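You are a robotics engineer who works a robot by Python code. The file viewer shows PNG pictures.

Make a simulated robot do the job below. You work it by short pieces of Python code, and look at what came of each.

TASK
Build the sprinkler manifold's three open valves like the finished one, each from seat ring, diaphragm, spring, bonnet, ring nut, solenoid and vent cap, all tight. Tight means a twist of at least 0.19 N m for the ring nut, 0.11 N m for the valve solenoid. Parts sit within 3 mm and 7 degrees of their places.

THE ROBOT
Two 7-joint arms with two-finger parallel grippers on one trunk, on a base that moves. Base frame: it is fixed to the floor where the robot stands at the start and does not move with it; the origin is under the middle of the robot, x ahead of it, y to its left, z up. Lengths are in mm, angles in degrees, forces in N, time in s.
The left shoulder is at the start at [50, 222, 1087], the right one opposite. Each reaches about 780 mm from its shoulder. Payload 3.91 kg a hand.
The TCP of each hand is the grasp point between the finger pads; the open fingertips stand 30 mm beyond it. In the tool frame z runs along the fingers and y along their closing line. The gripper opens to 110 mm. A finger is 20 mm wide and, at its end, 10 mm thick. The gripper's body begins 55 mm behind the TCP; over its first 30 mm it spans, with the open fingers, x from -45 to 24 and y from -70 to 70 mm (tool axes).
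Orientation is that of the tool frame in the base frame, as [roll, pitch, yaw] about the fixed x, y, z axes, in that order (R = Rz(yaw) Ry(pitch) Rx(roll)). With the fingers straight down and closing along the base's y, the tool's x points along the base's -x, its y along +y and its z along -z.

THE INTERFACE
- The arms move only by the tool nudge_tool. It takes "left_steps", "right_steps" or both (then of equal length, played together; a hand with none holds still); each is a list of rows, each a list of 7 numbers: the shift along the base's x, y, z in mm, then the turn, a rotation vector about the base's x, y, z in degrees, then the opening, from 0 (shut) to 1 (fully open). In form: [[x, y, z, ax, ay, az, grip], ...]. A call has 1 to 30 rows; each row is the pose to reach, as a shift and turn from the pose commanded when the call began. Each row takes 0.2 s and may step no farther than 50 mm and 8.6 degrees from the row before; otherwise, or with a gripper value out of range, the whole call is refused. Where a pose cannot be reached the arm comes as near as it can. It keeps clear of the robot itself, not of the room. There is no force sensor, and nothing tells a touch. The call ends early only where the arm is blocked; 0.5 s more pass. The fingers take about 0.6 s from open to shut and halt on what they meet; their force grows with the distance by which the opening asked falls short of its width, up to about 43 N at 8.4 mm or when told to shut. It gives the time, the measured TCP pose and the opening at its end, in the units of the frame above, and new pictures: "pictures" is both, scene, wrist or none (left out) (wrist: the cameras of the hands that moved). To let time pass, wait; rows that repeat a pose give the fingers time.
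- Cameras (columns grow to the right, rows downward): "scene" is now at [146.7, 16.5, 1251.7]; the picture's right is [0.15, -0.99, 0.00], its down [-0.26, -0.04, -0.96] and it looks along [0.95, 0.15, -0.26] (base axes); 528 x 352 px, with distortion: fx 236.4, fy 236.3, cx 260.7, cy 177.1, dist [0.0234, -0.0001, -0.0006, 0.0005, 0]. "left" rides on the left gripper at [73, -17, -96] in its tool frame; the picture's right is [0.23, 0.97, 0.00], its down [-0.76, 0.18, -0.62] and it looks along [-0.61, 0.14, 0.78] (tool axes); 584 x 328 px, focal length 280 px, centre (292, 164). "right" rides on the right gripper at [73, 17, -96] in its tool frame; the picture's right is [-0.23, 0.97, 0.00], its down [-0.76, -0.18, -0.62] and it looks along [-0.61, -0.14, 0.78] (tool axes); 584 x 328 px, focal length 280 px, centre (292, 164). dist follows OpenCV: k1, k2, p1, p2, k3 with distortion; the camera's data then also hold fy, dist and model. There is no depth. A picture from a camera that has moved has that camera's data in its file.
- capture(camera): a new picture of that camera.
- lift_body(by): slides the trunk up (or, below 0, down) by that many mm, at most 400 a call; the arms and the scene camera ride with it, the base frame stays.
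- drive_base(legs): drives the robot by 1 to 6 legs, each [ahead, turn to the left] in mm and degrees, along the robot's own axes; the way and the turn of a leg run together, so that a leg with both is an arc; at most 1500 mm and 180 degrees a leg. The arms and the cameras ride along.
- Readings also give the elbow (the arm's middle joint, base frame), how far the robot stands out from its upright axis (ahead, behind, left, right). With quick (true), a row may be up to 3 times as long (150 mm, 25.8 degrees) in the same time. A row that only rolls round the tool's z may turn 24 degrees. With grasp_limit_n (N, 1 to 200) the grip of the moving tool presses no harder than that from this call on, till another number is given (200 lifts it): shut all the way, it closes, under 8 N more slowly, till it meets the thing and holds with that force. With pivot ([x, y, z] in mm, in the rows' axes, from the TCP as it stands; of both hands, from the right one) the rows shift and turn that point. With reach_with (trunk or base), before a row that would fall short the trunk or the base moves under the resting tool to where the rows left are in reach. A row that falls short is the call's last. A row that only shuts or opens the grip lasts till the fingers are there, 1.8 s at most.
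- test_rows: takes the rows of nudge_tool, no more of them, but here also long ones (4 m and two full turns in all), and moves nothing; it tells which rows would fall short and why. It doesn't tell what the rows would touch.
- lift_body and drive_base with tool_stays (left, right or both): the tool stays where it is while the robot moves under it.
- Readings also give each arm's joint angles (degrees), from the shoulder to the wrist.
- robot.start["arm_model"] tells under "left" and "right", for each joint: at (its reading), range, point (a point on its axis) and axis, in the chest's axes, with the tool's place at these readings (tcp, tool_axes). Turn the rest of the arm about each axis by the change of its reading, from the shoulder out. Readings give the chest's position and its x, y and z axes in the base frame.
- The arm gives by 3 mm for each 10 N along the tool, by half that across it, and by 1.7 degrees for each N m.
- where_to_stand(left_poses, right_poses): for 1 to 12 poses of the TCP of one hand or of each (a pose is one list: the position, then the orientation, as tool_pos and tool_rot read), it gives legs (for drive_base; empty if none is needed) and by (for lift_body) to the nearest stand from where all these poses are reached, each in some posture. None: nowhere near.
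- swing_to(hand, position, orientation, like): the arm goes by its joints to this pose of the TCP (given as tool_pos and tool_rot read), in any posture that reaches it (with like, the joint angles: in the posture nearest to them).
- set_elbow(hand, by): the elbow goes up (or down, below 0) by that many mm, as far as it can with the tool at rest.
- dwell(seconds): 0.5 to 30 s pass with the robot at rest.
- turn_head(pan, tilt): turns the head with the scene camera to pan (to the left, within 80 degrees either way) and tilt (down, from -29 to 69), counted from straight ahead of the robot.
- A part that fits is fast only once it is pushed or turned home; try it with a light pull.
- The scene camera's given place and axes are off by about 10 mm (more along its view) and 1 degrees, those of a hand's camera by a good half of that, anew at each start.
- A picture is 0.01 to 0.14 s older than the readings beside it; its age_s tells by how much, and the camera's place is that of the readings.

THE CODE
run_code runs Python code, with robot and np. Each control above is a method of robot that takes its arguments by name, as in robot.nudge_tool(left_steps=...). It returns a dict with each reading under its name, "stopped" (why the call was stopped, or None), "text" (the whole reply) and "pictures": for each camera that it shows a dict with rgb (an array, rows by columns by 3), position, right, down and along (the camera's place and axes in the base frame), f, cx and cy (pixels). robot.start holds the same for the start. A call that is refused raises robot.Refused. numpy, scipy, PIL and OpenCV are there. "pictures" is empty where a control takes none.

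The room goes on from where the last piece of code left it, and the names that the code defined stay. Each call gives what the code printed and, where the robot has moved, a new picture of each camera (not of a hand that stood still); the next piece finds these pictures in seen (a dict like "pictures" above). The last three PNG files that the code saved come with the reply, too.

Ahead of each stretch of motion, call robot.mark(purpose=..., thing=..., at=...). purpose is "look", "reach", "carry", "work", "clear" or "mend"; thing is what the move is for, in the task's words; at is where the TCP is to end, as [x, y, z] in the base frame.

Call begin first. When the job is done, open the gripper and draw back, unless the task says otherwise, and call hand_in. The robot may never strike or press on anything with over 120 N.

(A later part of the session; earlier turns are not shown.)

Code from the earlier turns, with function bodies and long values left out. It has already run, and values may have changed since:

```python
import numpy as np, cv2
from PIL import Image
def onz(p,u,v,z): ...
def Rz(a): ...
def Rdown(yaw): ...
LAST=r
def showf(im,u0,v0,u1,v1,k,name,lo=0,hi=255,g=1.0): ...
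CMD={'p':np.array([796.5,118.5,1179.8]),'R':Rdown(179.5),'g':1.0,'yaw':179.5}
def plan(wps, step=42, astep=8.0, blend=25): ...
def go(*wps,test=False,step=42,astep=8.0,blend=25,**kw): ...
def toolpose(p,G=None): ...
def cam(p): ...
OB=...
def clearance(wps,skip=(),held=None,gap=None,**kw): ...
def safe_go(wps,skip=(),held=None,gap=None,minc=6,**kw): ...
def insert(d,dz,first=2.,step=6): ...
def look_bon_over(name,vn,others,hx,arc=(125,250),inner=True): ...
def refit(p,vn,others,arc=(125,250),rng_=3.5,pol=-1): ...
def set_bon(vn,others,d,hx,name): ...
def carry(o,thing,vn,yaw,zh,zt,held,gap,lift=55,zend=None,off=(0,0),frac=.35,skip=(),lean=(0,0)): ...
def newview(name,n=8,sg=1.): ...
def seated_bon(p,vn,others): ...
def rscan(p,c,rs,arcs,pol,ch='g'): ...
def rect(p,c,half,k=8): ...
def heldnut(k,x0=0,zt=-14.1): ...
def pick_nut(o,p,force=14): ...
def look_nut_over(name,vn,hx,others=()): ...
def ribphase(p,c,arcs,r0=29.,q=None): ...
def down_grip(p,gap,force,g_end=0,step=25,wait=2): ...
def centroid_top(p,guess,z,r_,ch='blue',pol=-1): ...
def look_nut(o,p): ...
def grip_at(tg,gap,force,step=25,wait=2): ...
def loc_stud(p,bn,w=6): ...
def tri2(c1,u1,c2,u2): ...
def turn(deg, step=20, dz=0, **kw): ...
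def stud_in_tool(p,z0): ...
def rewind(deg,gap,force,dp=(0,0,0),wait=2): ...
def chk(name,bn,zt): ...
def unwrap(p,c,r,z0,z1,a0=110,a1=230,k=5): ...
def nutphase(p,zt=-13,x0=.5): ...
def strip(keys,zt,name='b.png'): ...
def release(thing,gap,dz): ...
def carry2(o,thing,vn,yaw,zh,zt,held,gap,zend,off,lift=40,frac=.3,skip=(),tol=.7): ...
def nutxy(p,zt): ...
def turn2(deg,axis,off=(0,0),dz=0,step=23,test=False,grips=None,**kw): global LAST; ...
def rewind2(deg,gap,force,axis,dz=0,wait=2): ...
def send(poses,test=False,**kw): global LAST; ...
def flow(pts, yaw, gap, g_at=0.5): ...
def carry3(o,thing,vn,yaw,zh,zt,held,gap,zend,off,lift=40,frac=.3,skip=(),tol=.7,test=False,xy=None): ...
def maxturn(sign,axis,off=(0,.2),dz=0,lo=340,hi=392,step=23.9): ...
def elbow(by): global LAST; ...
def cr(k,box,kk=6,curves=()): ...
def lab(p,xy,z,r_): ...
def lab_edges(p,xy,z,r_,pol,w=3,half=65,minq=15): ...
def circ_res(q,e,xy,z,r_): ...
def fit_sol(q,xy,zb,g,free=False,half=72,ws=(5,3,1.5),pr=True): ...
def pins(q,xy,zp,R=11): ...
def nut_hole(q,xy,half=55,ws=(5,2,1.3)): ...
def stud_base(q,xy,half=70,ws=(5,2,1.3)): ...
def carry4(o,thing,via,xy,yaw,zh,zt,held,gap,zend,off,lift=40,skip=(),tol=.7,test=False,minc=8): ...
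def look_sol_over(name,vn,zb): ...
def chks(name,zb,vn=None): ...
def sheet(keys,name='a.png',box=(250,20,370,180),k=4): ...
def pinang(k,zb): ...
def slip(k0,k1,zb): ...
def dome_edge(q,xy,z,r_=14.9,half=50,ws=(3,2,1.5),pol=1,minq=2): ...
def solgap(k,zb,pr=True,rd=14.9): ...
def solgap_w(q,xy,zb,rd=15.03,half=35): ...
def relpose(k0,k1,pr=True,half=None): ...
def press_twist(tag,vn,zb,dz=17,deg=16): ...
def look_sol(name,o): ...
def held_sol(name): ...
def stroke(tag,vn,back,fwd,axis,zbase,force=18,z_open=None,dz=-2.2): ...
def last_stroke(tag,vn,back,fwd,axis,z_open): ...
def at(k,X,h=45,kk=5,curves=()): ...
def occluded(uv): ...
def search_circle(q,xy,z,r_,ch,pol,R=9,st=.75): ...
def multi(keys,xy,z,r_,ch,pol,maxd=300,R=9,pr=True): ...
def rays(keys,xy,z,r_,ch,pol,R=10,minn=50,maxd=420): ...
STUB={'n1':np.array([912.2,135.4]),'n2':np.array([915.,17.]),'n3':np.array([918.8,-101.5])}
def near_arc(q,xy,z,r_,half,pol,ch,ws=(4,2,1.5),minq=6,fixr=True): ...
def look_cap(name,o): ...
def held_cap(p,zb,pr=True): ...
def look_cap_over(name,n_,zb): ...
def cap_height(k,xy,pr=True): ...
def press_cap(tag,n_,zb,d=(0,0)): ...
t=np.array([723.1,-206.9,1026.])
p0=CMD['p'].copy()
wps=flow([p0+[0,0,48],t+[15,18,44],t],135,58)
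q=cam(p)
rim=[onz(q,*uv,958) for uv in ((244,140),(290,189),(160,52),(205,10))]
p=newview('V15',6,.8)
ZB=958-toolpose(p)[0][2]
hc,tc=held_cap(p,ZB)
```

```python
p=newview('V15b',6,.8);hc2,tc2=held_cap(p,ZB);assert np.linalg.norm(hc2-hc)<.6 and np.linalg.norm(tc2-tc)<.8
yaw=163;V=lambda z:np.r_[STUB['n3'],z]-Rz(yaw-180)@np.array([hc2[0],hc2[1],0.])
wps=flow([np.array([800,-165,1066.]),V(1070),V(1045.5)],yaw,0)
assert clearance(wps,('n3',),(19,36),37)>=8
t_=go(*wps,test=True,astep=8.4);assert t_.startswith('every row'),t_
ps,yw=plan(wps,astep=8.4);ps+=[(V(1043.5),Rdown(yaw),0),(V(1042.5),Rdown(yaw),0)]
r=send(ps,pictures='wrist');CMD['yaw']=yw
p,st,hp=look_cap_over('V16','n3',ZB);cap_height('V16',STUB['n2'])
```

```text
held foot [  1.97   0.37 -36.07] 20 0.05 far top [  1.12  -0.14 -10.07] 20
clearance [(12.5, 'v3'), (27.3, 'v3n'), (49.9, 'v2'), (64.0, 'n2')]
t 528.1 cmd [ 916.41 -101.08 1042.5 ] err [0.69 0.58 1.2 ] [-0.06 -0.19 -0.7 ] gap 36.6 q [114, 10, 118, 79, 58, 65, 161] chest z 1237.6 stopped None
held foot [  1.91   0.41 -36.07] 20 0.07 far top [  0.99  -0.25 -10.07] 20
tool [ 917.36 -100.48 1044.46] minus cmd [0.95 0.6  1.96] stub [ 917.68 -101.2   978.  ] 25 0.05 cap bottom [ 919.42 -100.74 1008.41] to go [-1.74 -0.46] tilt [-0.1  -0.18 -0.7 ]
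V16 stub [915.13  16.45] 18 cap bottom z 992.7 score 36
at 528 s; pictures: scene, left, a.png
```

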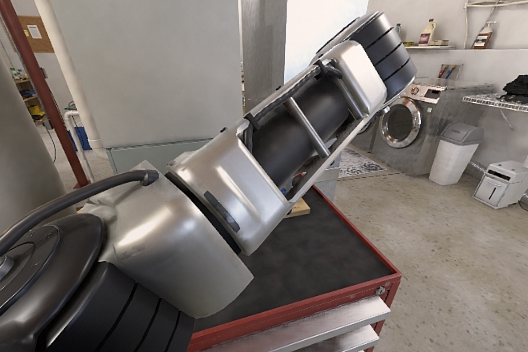

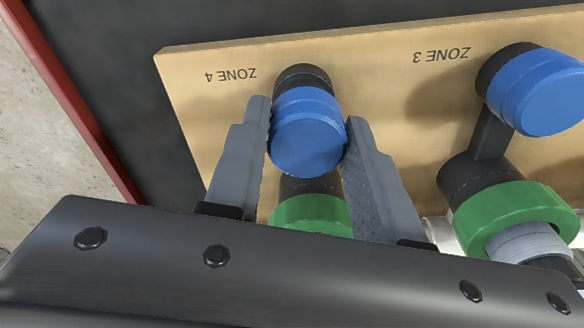

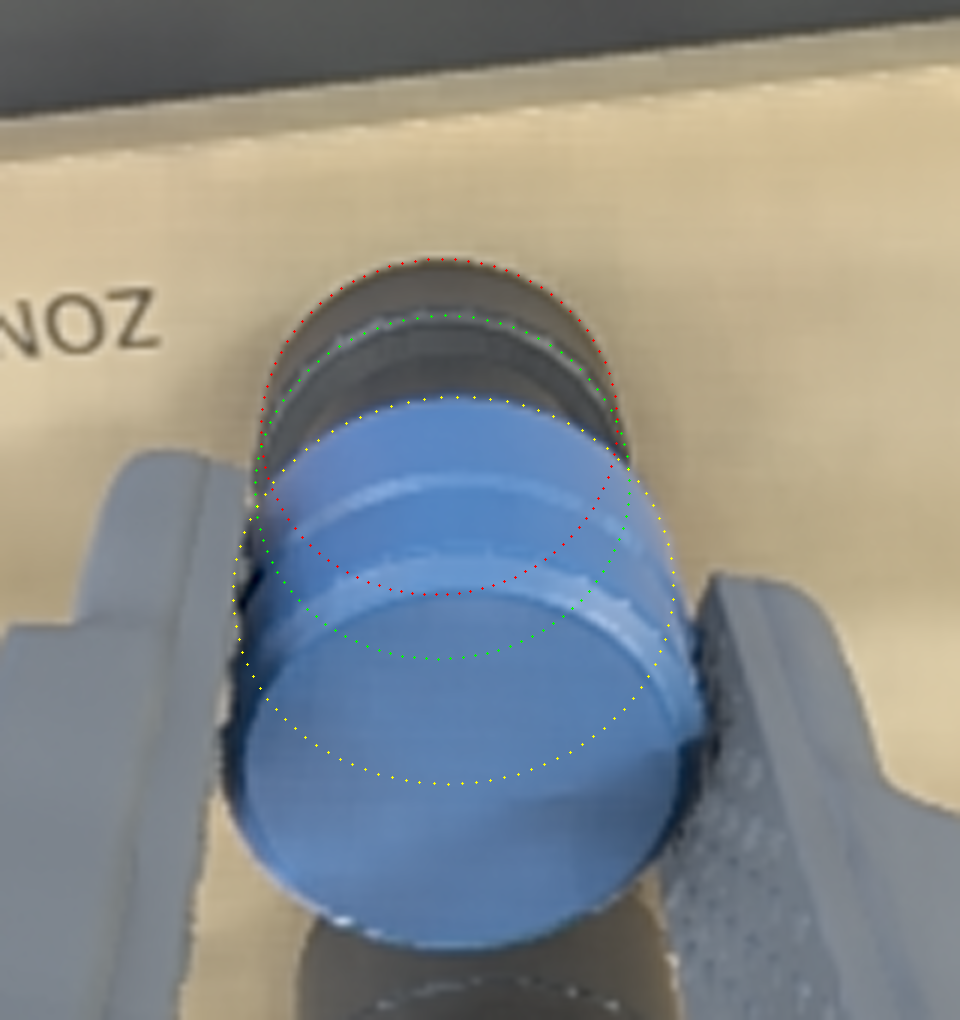

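```python
r=insert((-1.0,-.5),-13.5,first=2.5,step=4)
p,st,hp=look_cap_over('V17','n3',ZB)
```

```text
t 529.3 cmd [ 915.41 -101.58 1029.  ] err [0.09 0.78 2.1 ] [-0.1   0.03 -0.6 ] gap 36.6 q [112, 11, 119, 79, 59, 65, 161] chest z 1237.6 stopped None
held foot [  1.91   0.29 -36.07] 20 0.08 far top [  0.81  -0.2  -10.07] 20
tool [ 916.13 -101.68 1031.06] minus cmd [ 0.73 -0.1   2.06] stub [ 917.34 -101.61  978.  ] 25 0.06 cap bottom [ 917.96 -102.03  994.99] to go [-0.62  0.42] tilt [-0.07  0.12 -0.71]
at 529 s; pictures: scene, left, a.png
```

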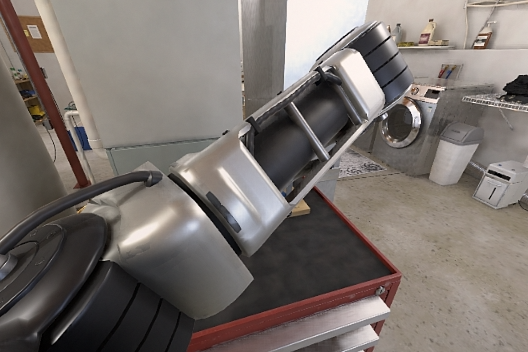

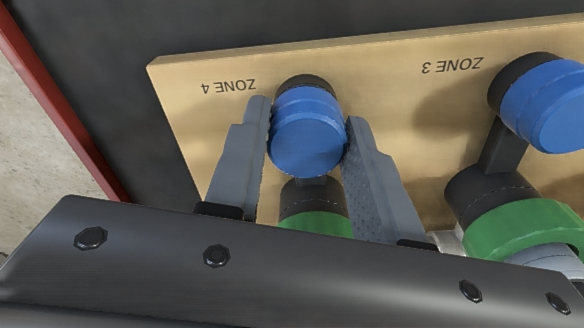

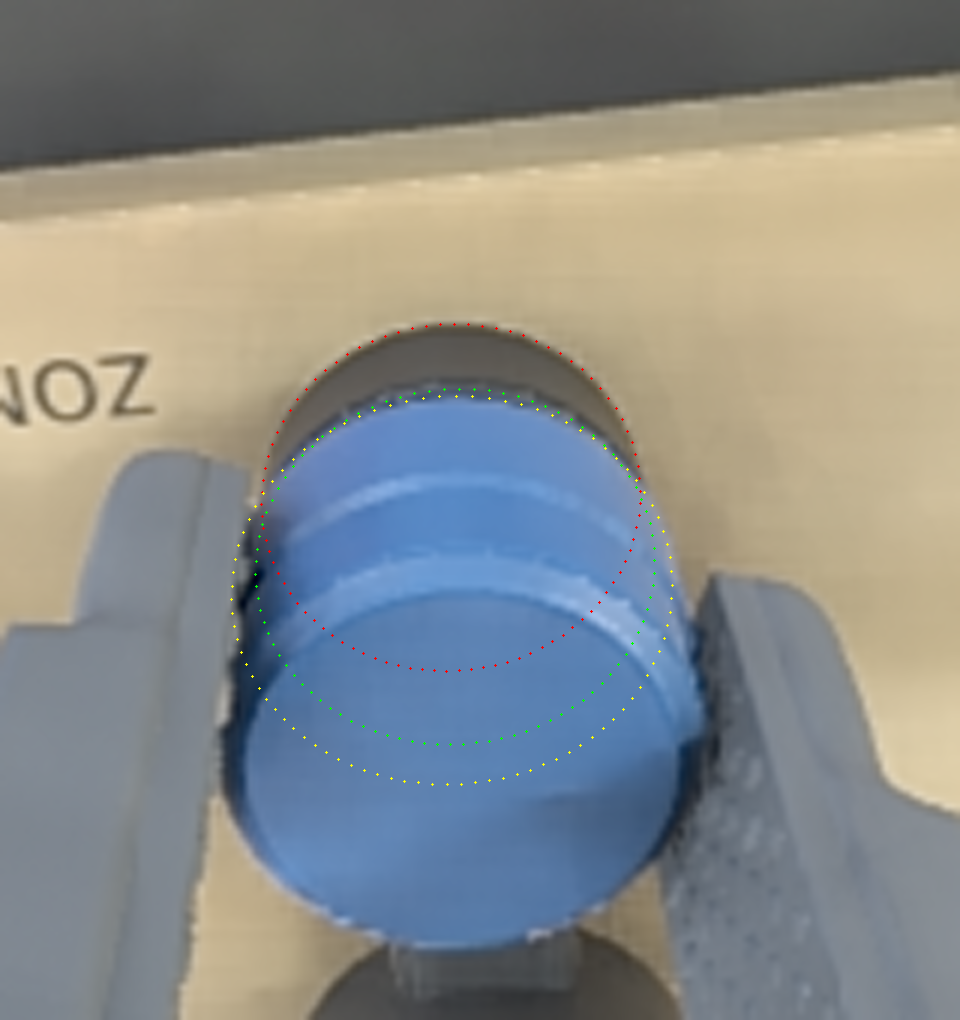

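```python
press_cap('V18','n3',ZB,(.2,.3))
```

```text
t 530.2 cmd [ 915.61 -101.28 1014.37] err [ 0.49  0.58 11.93] [-0.   0.  -0.9] gap 36.6 q [111, 11, 120, 78, 60, 64, 161] chest z 1236.7 stopped None
held foot [  1.93   0.36 -36.07] 20 0.06 far top [  0.89  -0.39 -10.07] 20
tool [ 916.27 -101.07 1025.84] minus cmd [ 0.66  0.21 11.47] stub [ 917.27 -101.76  978.  ] 25 0.05 cap bottom [ 918.24 -101.33  989.78] to go [-0.96 -0.43] tilt [-0.01 -0.03 -0.87]
t 530.9 cmd [ 915.61 -101.28 1027.3 ] err [ 0.69  0.08 -0.6 ] [-0.1   0.03 -0.8 ] gap 36.6 q [111, 11, 119, 79, 60, 64, 161] chest z 1236.7 stopped None
V18a -> V18b shift [ 0.12 -0.47  0.35] rot [0.009, 0.052, 0.01] n 16302 med 1.25
t 531.6 cmd [ 915.61 -101.28 1027.3 ] err [0.39 1.48 0.6 ] [-0.13 -0.07 -0.8 ] gap 53.7 q [112, 11, 119, 79, 60, 64, 161] chest z 1237.1 stopped None
V18b -> V18c shift [-0.97  0.31  0.99] rot [0.013, -0.087, 0.032] n 16775 med 1.65
V18c stub [ 918.02 -101.03] 18 cap bottom z 992.8 score 48
at 532 s; pictures: scene, left, a.png
```

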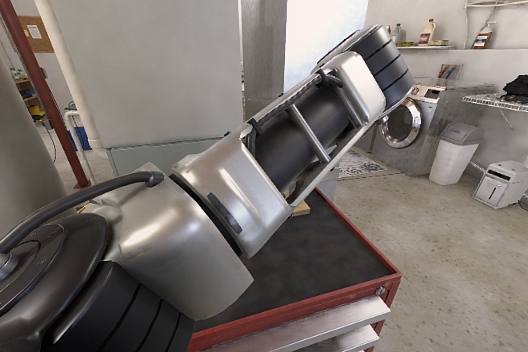

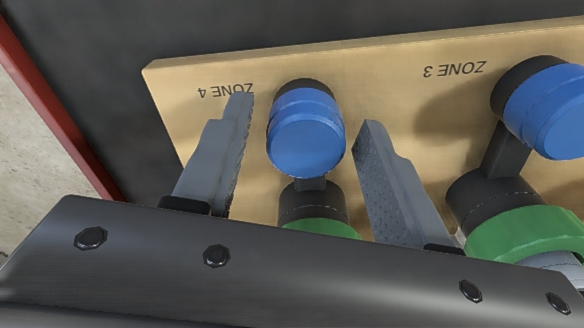

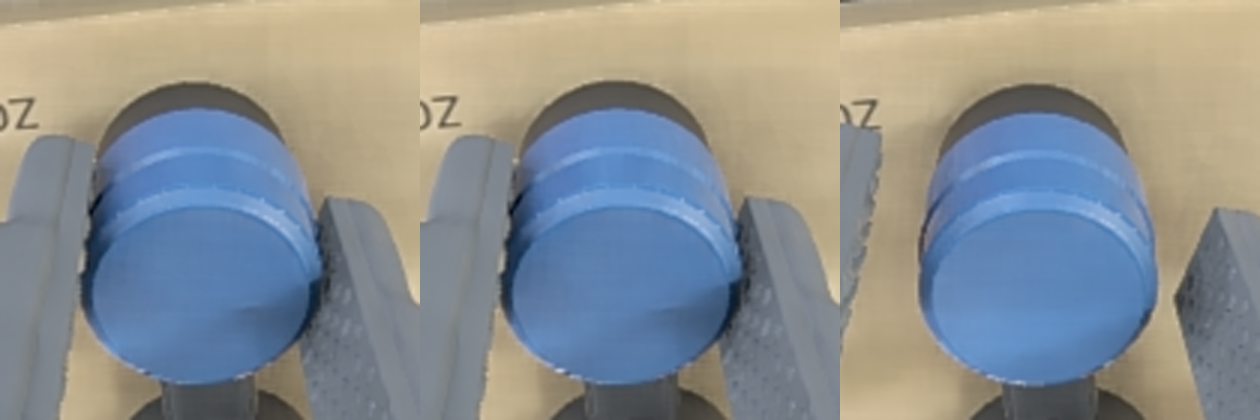

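```python
OB['n3'][2:]=[20,1019];p0=CMD['p'].copy();t=np.array([800.,95.,1165.])
wps=flow([p0+[-2,0,55],[860,-50,1130],t],176,110,g_at=1.)
wps[0]=(wps[0][0],wps[0][1],56)
robot.mark(purpose='clear',thing='vent cap',at=t.tolist())
r=safe_go(wps,skip=('n3',),astep=8.4,minc=10)
p=newview('V19',10,1.)
showf(p['f32'],0,0,584,328,2.5,'a.png',g=.75)
sc=robot.capture(camera='scene')['pictures']['scene']
Image.fromarray(sc['rgb'][120:330,90:420]).resize((1320,840),Image.BICUBIC).save('b.png')
```

```text
clearance [(13.2, 'v3'), (33.6, 'v3n'), (50.1, 'v2'), (53.5, 'n2')]
t 533.8 cmd [ 800.   95. 1165.] err [ 1.6 -2.4 -1.6] [-0.31 -0.18 -0.9 ] gap 109.6 q [140, -3, 95, 122, 46, 65, 144] chest z 1236.3 stopped None
at 534 s; pictures: scene, left, a.png, b.png
```

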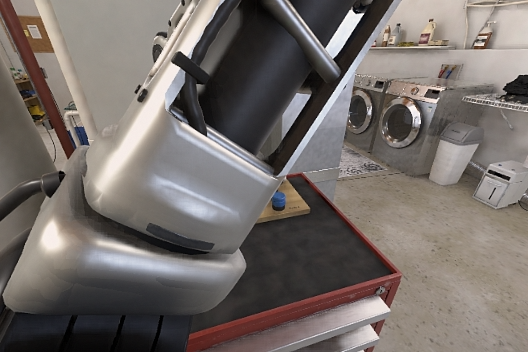

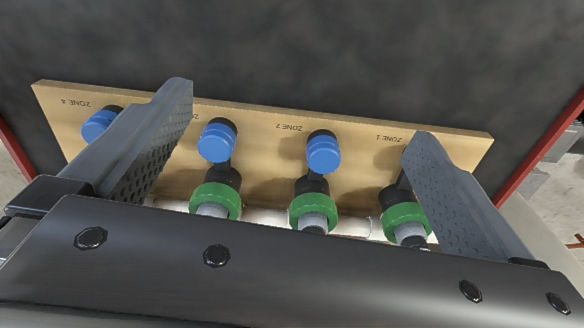

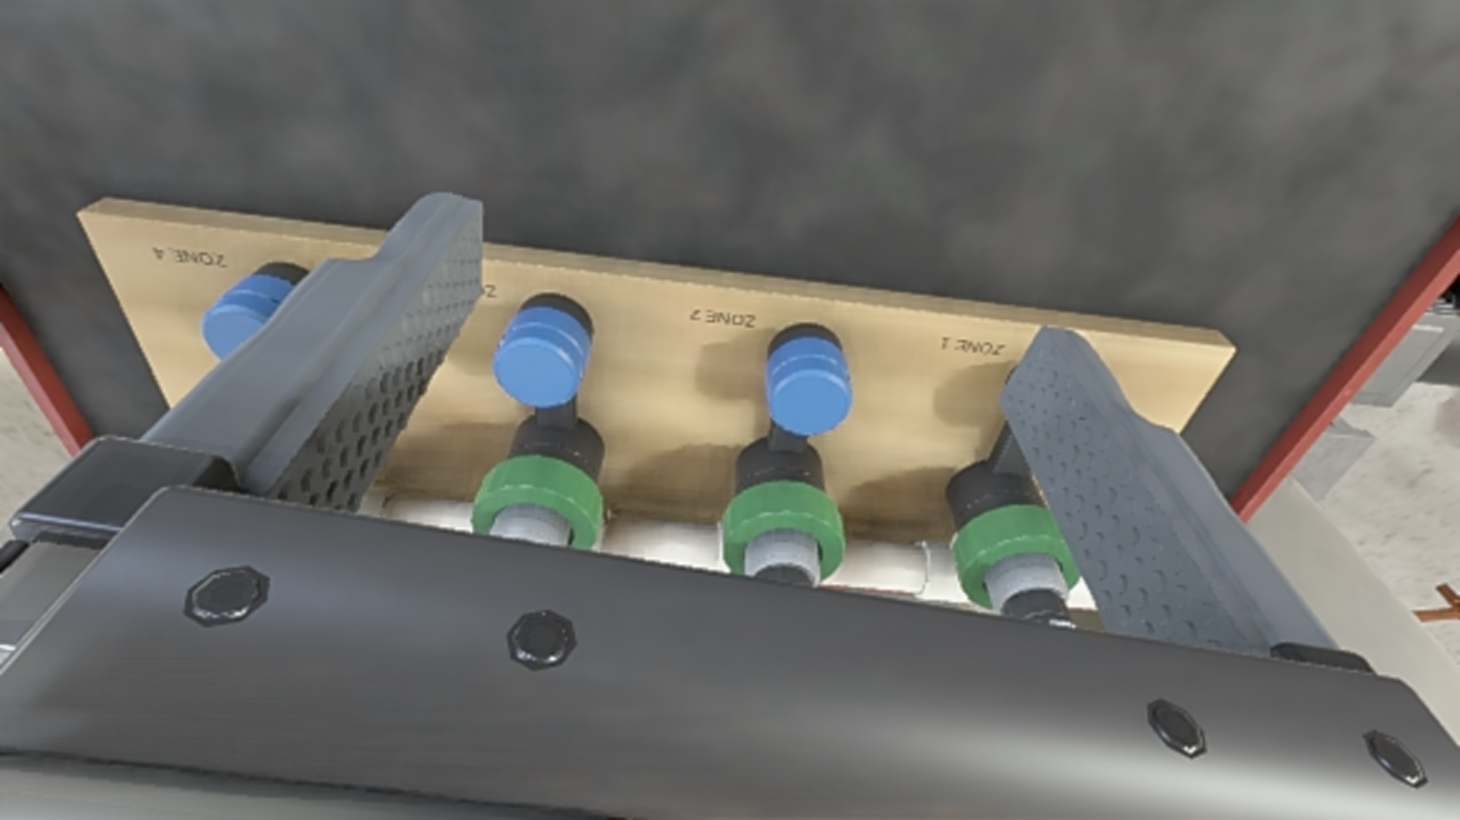

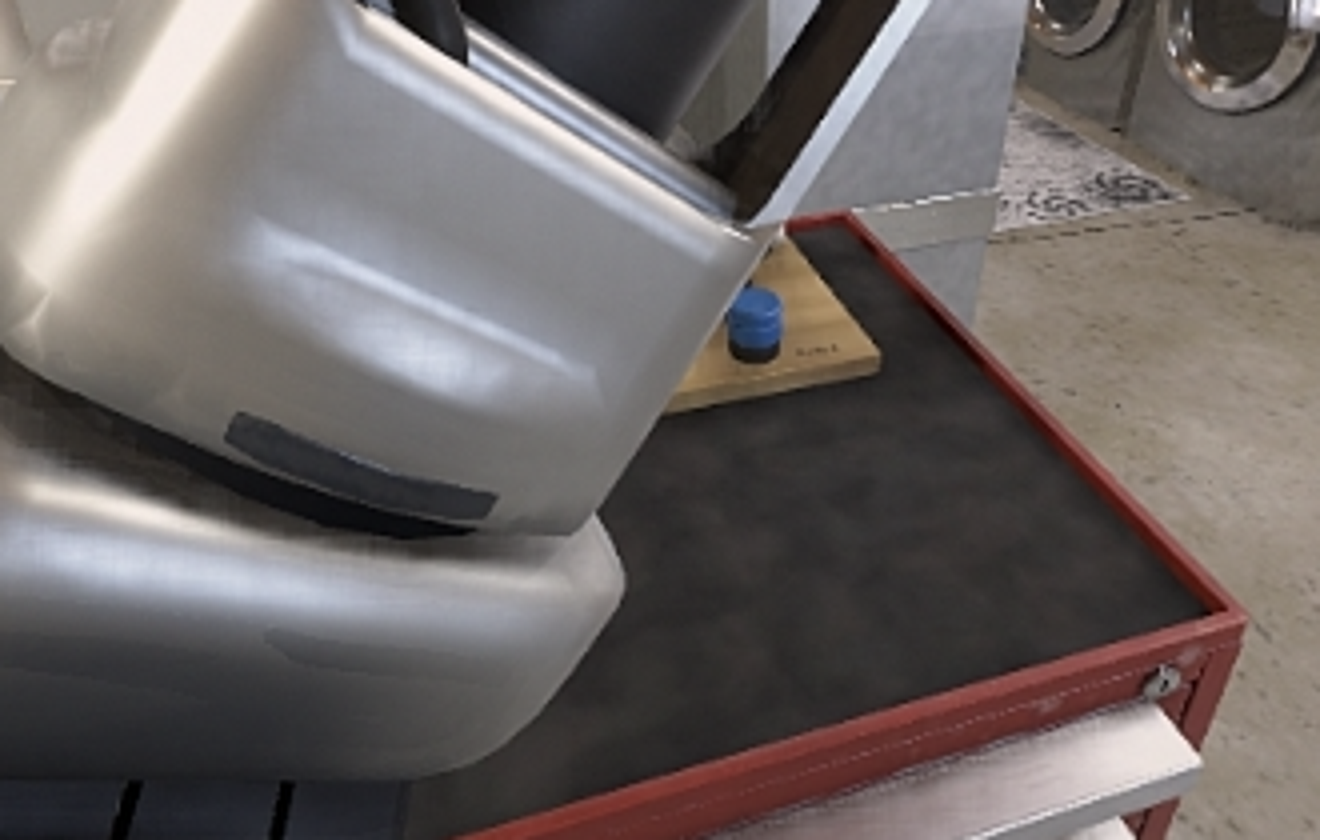

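```python
from PIL import Image
out=[]
for cam in ["scene","left"]:
    r=robot.capture(camera=cam)
    p=r["pictures"][cam]
    im=Image.fromarray(np.asarray(p["rgb"]).astype(np.uint8))
    im=im.resize((im.width*2,im.height*2),Image.LANCZOS)
    im.save(f"final_{cam}.png")
print(r["text"][:1500])
```

```text
taken
at 534 s; pictures: final_scene.png, final_left.png
```

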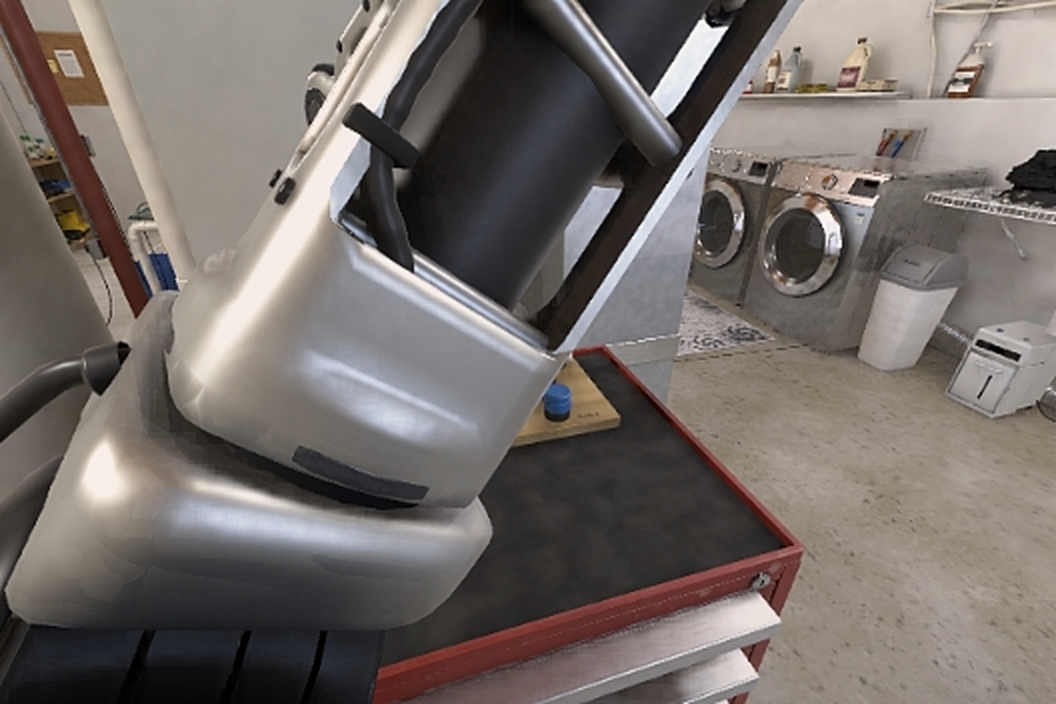

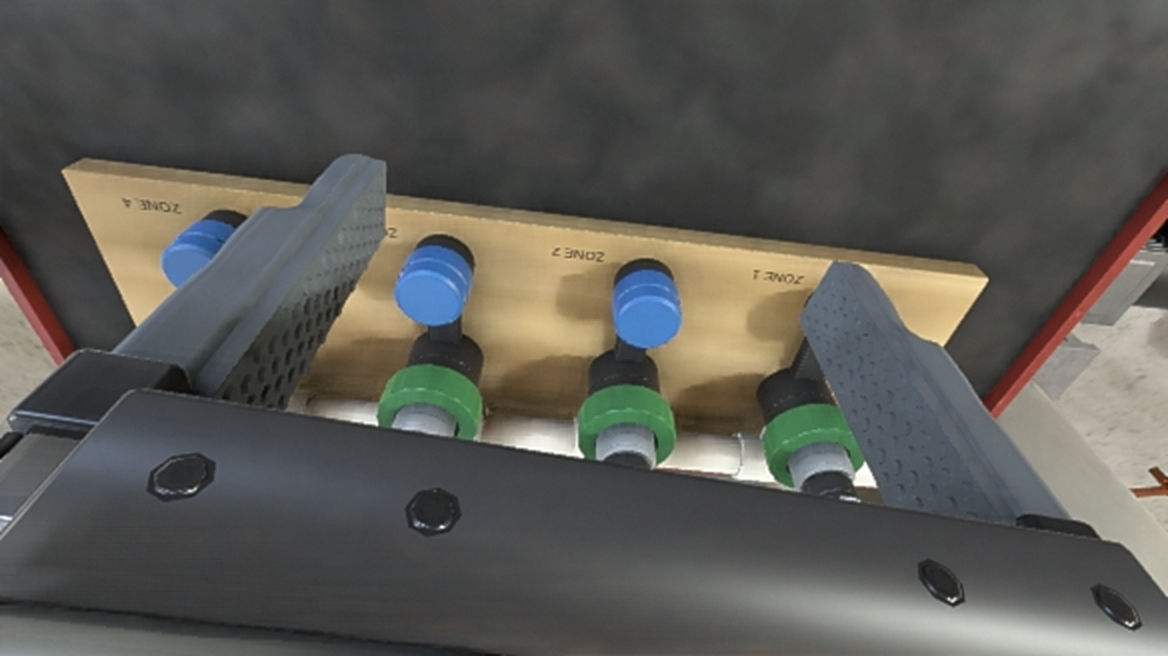

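Request:
hand_in()

```text
Handed in.
```

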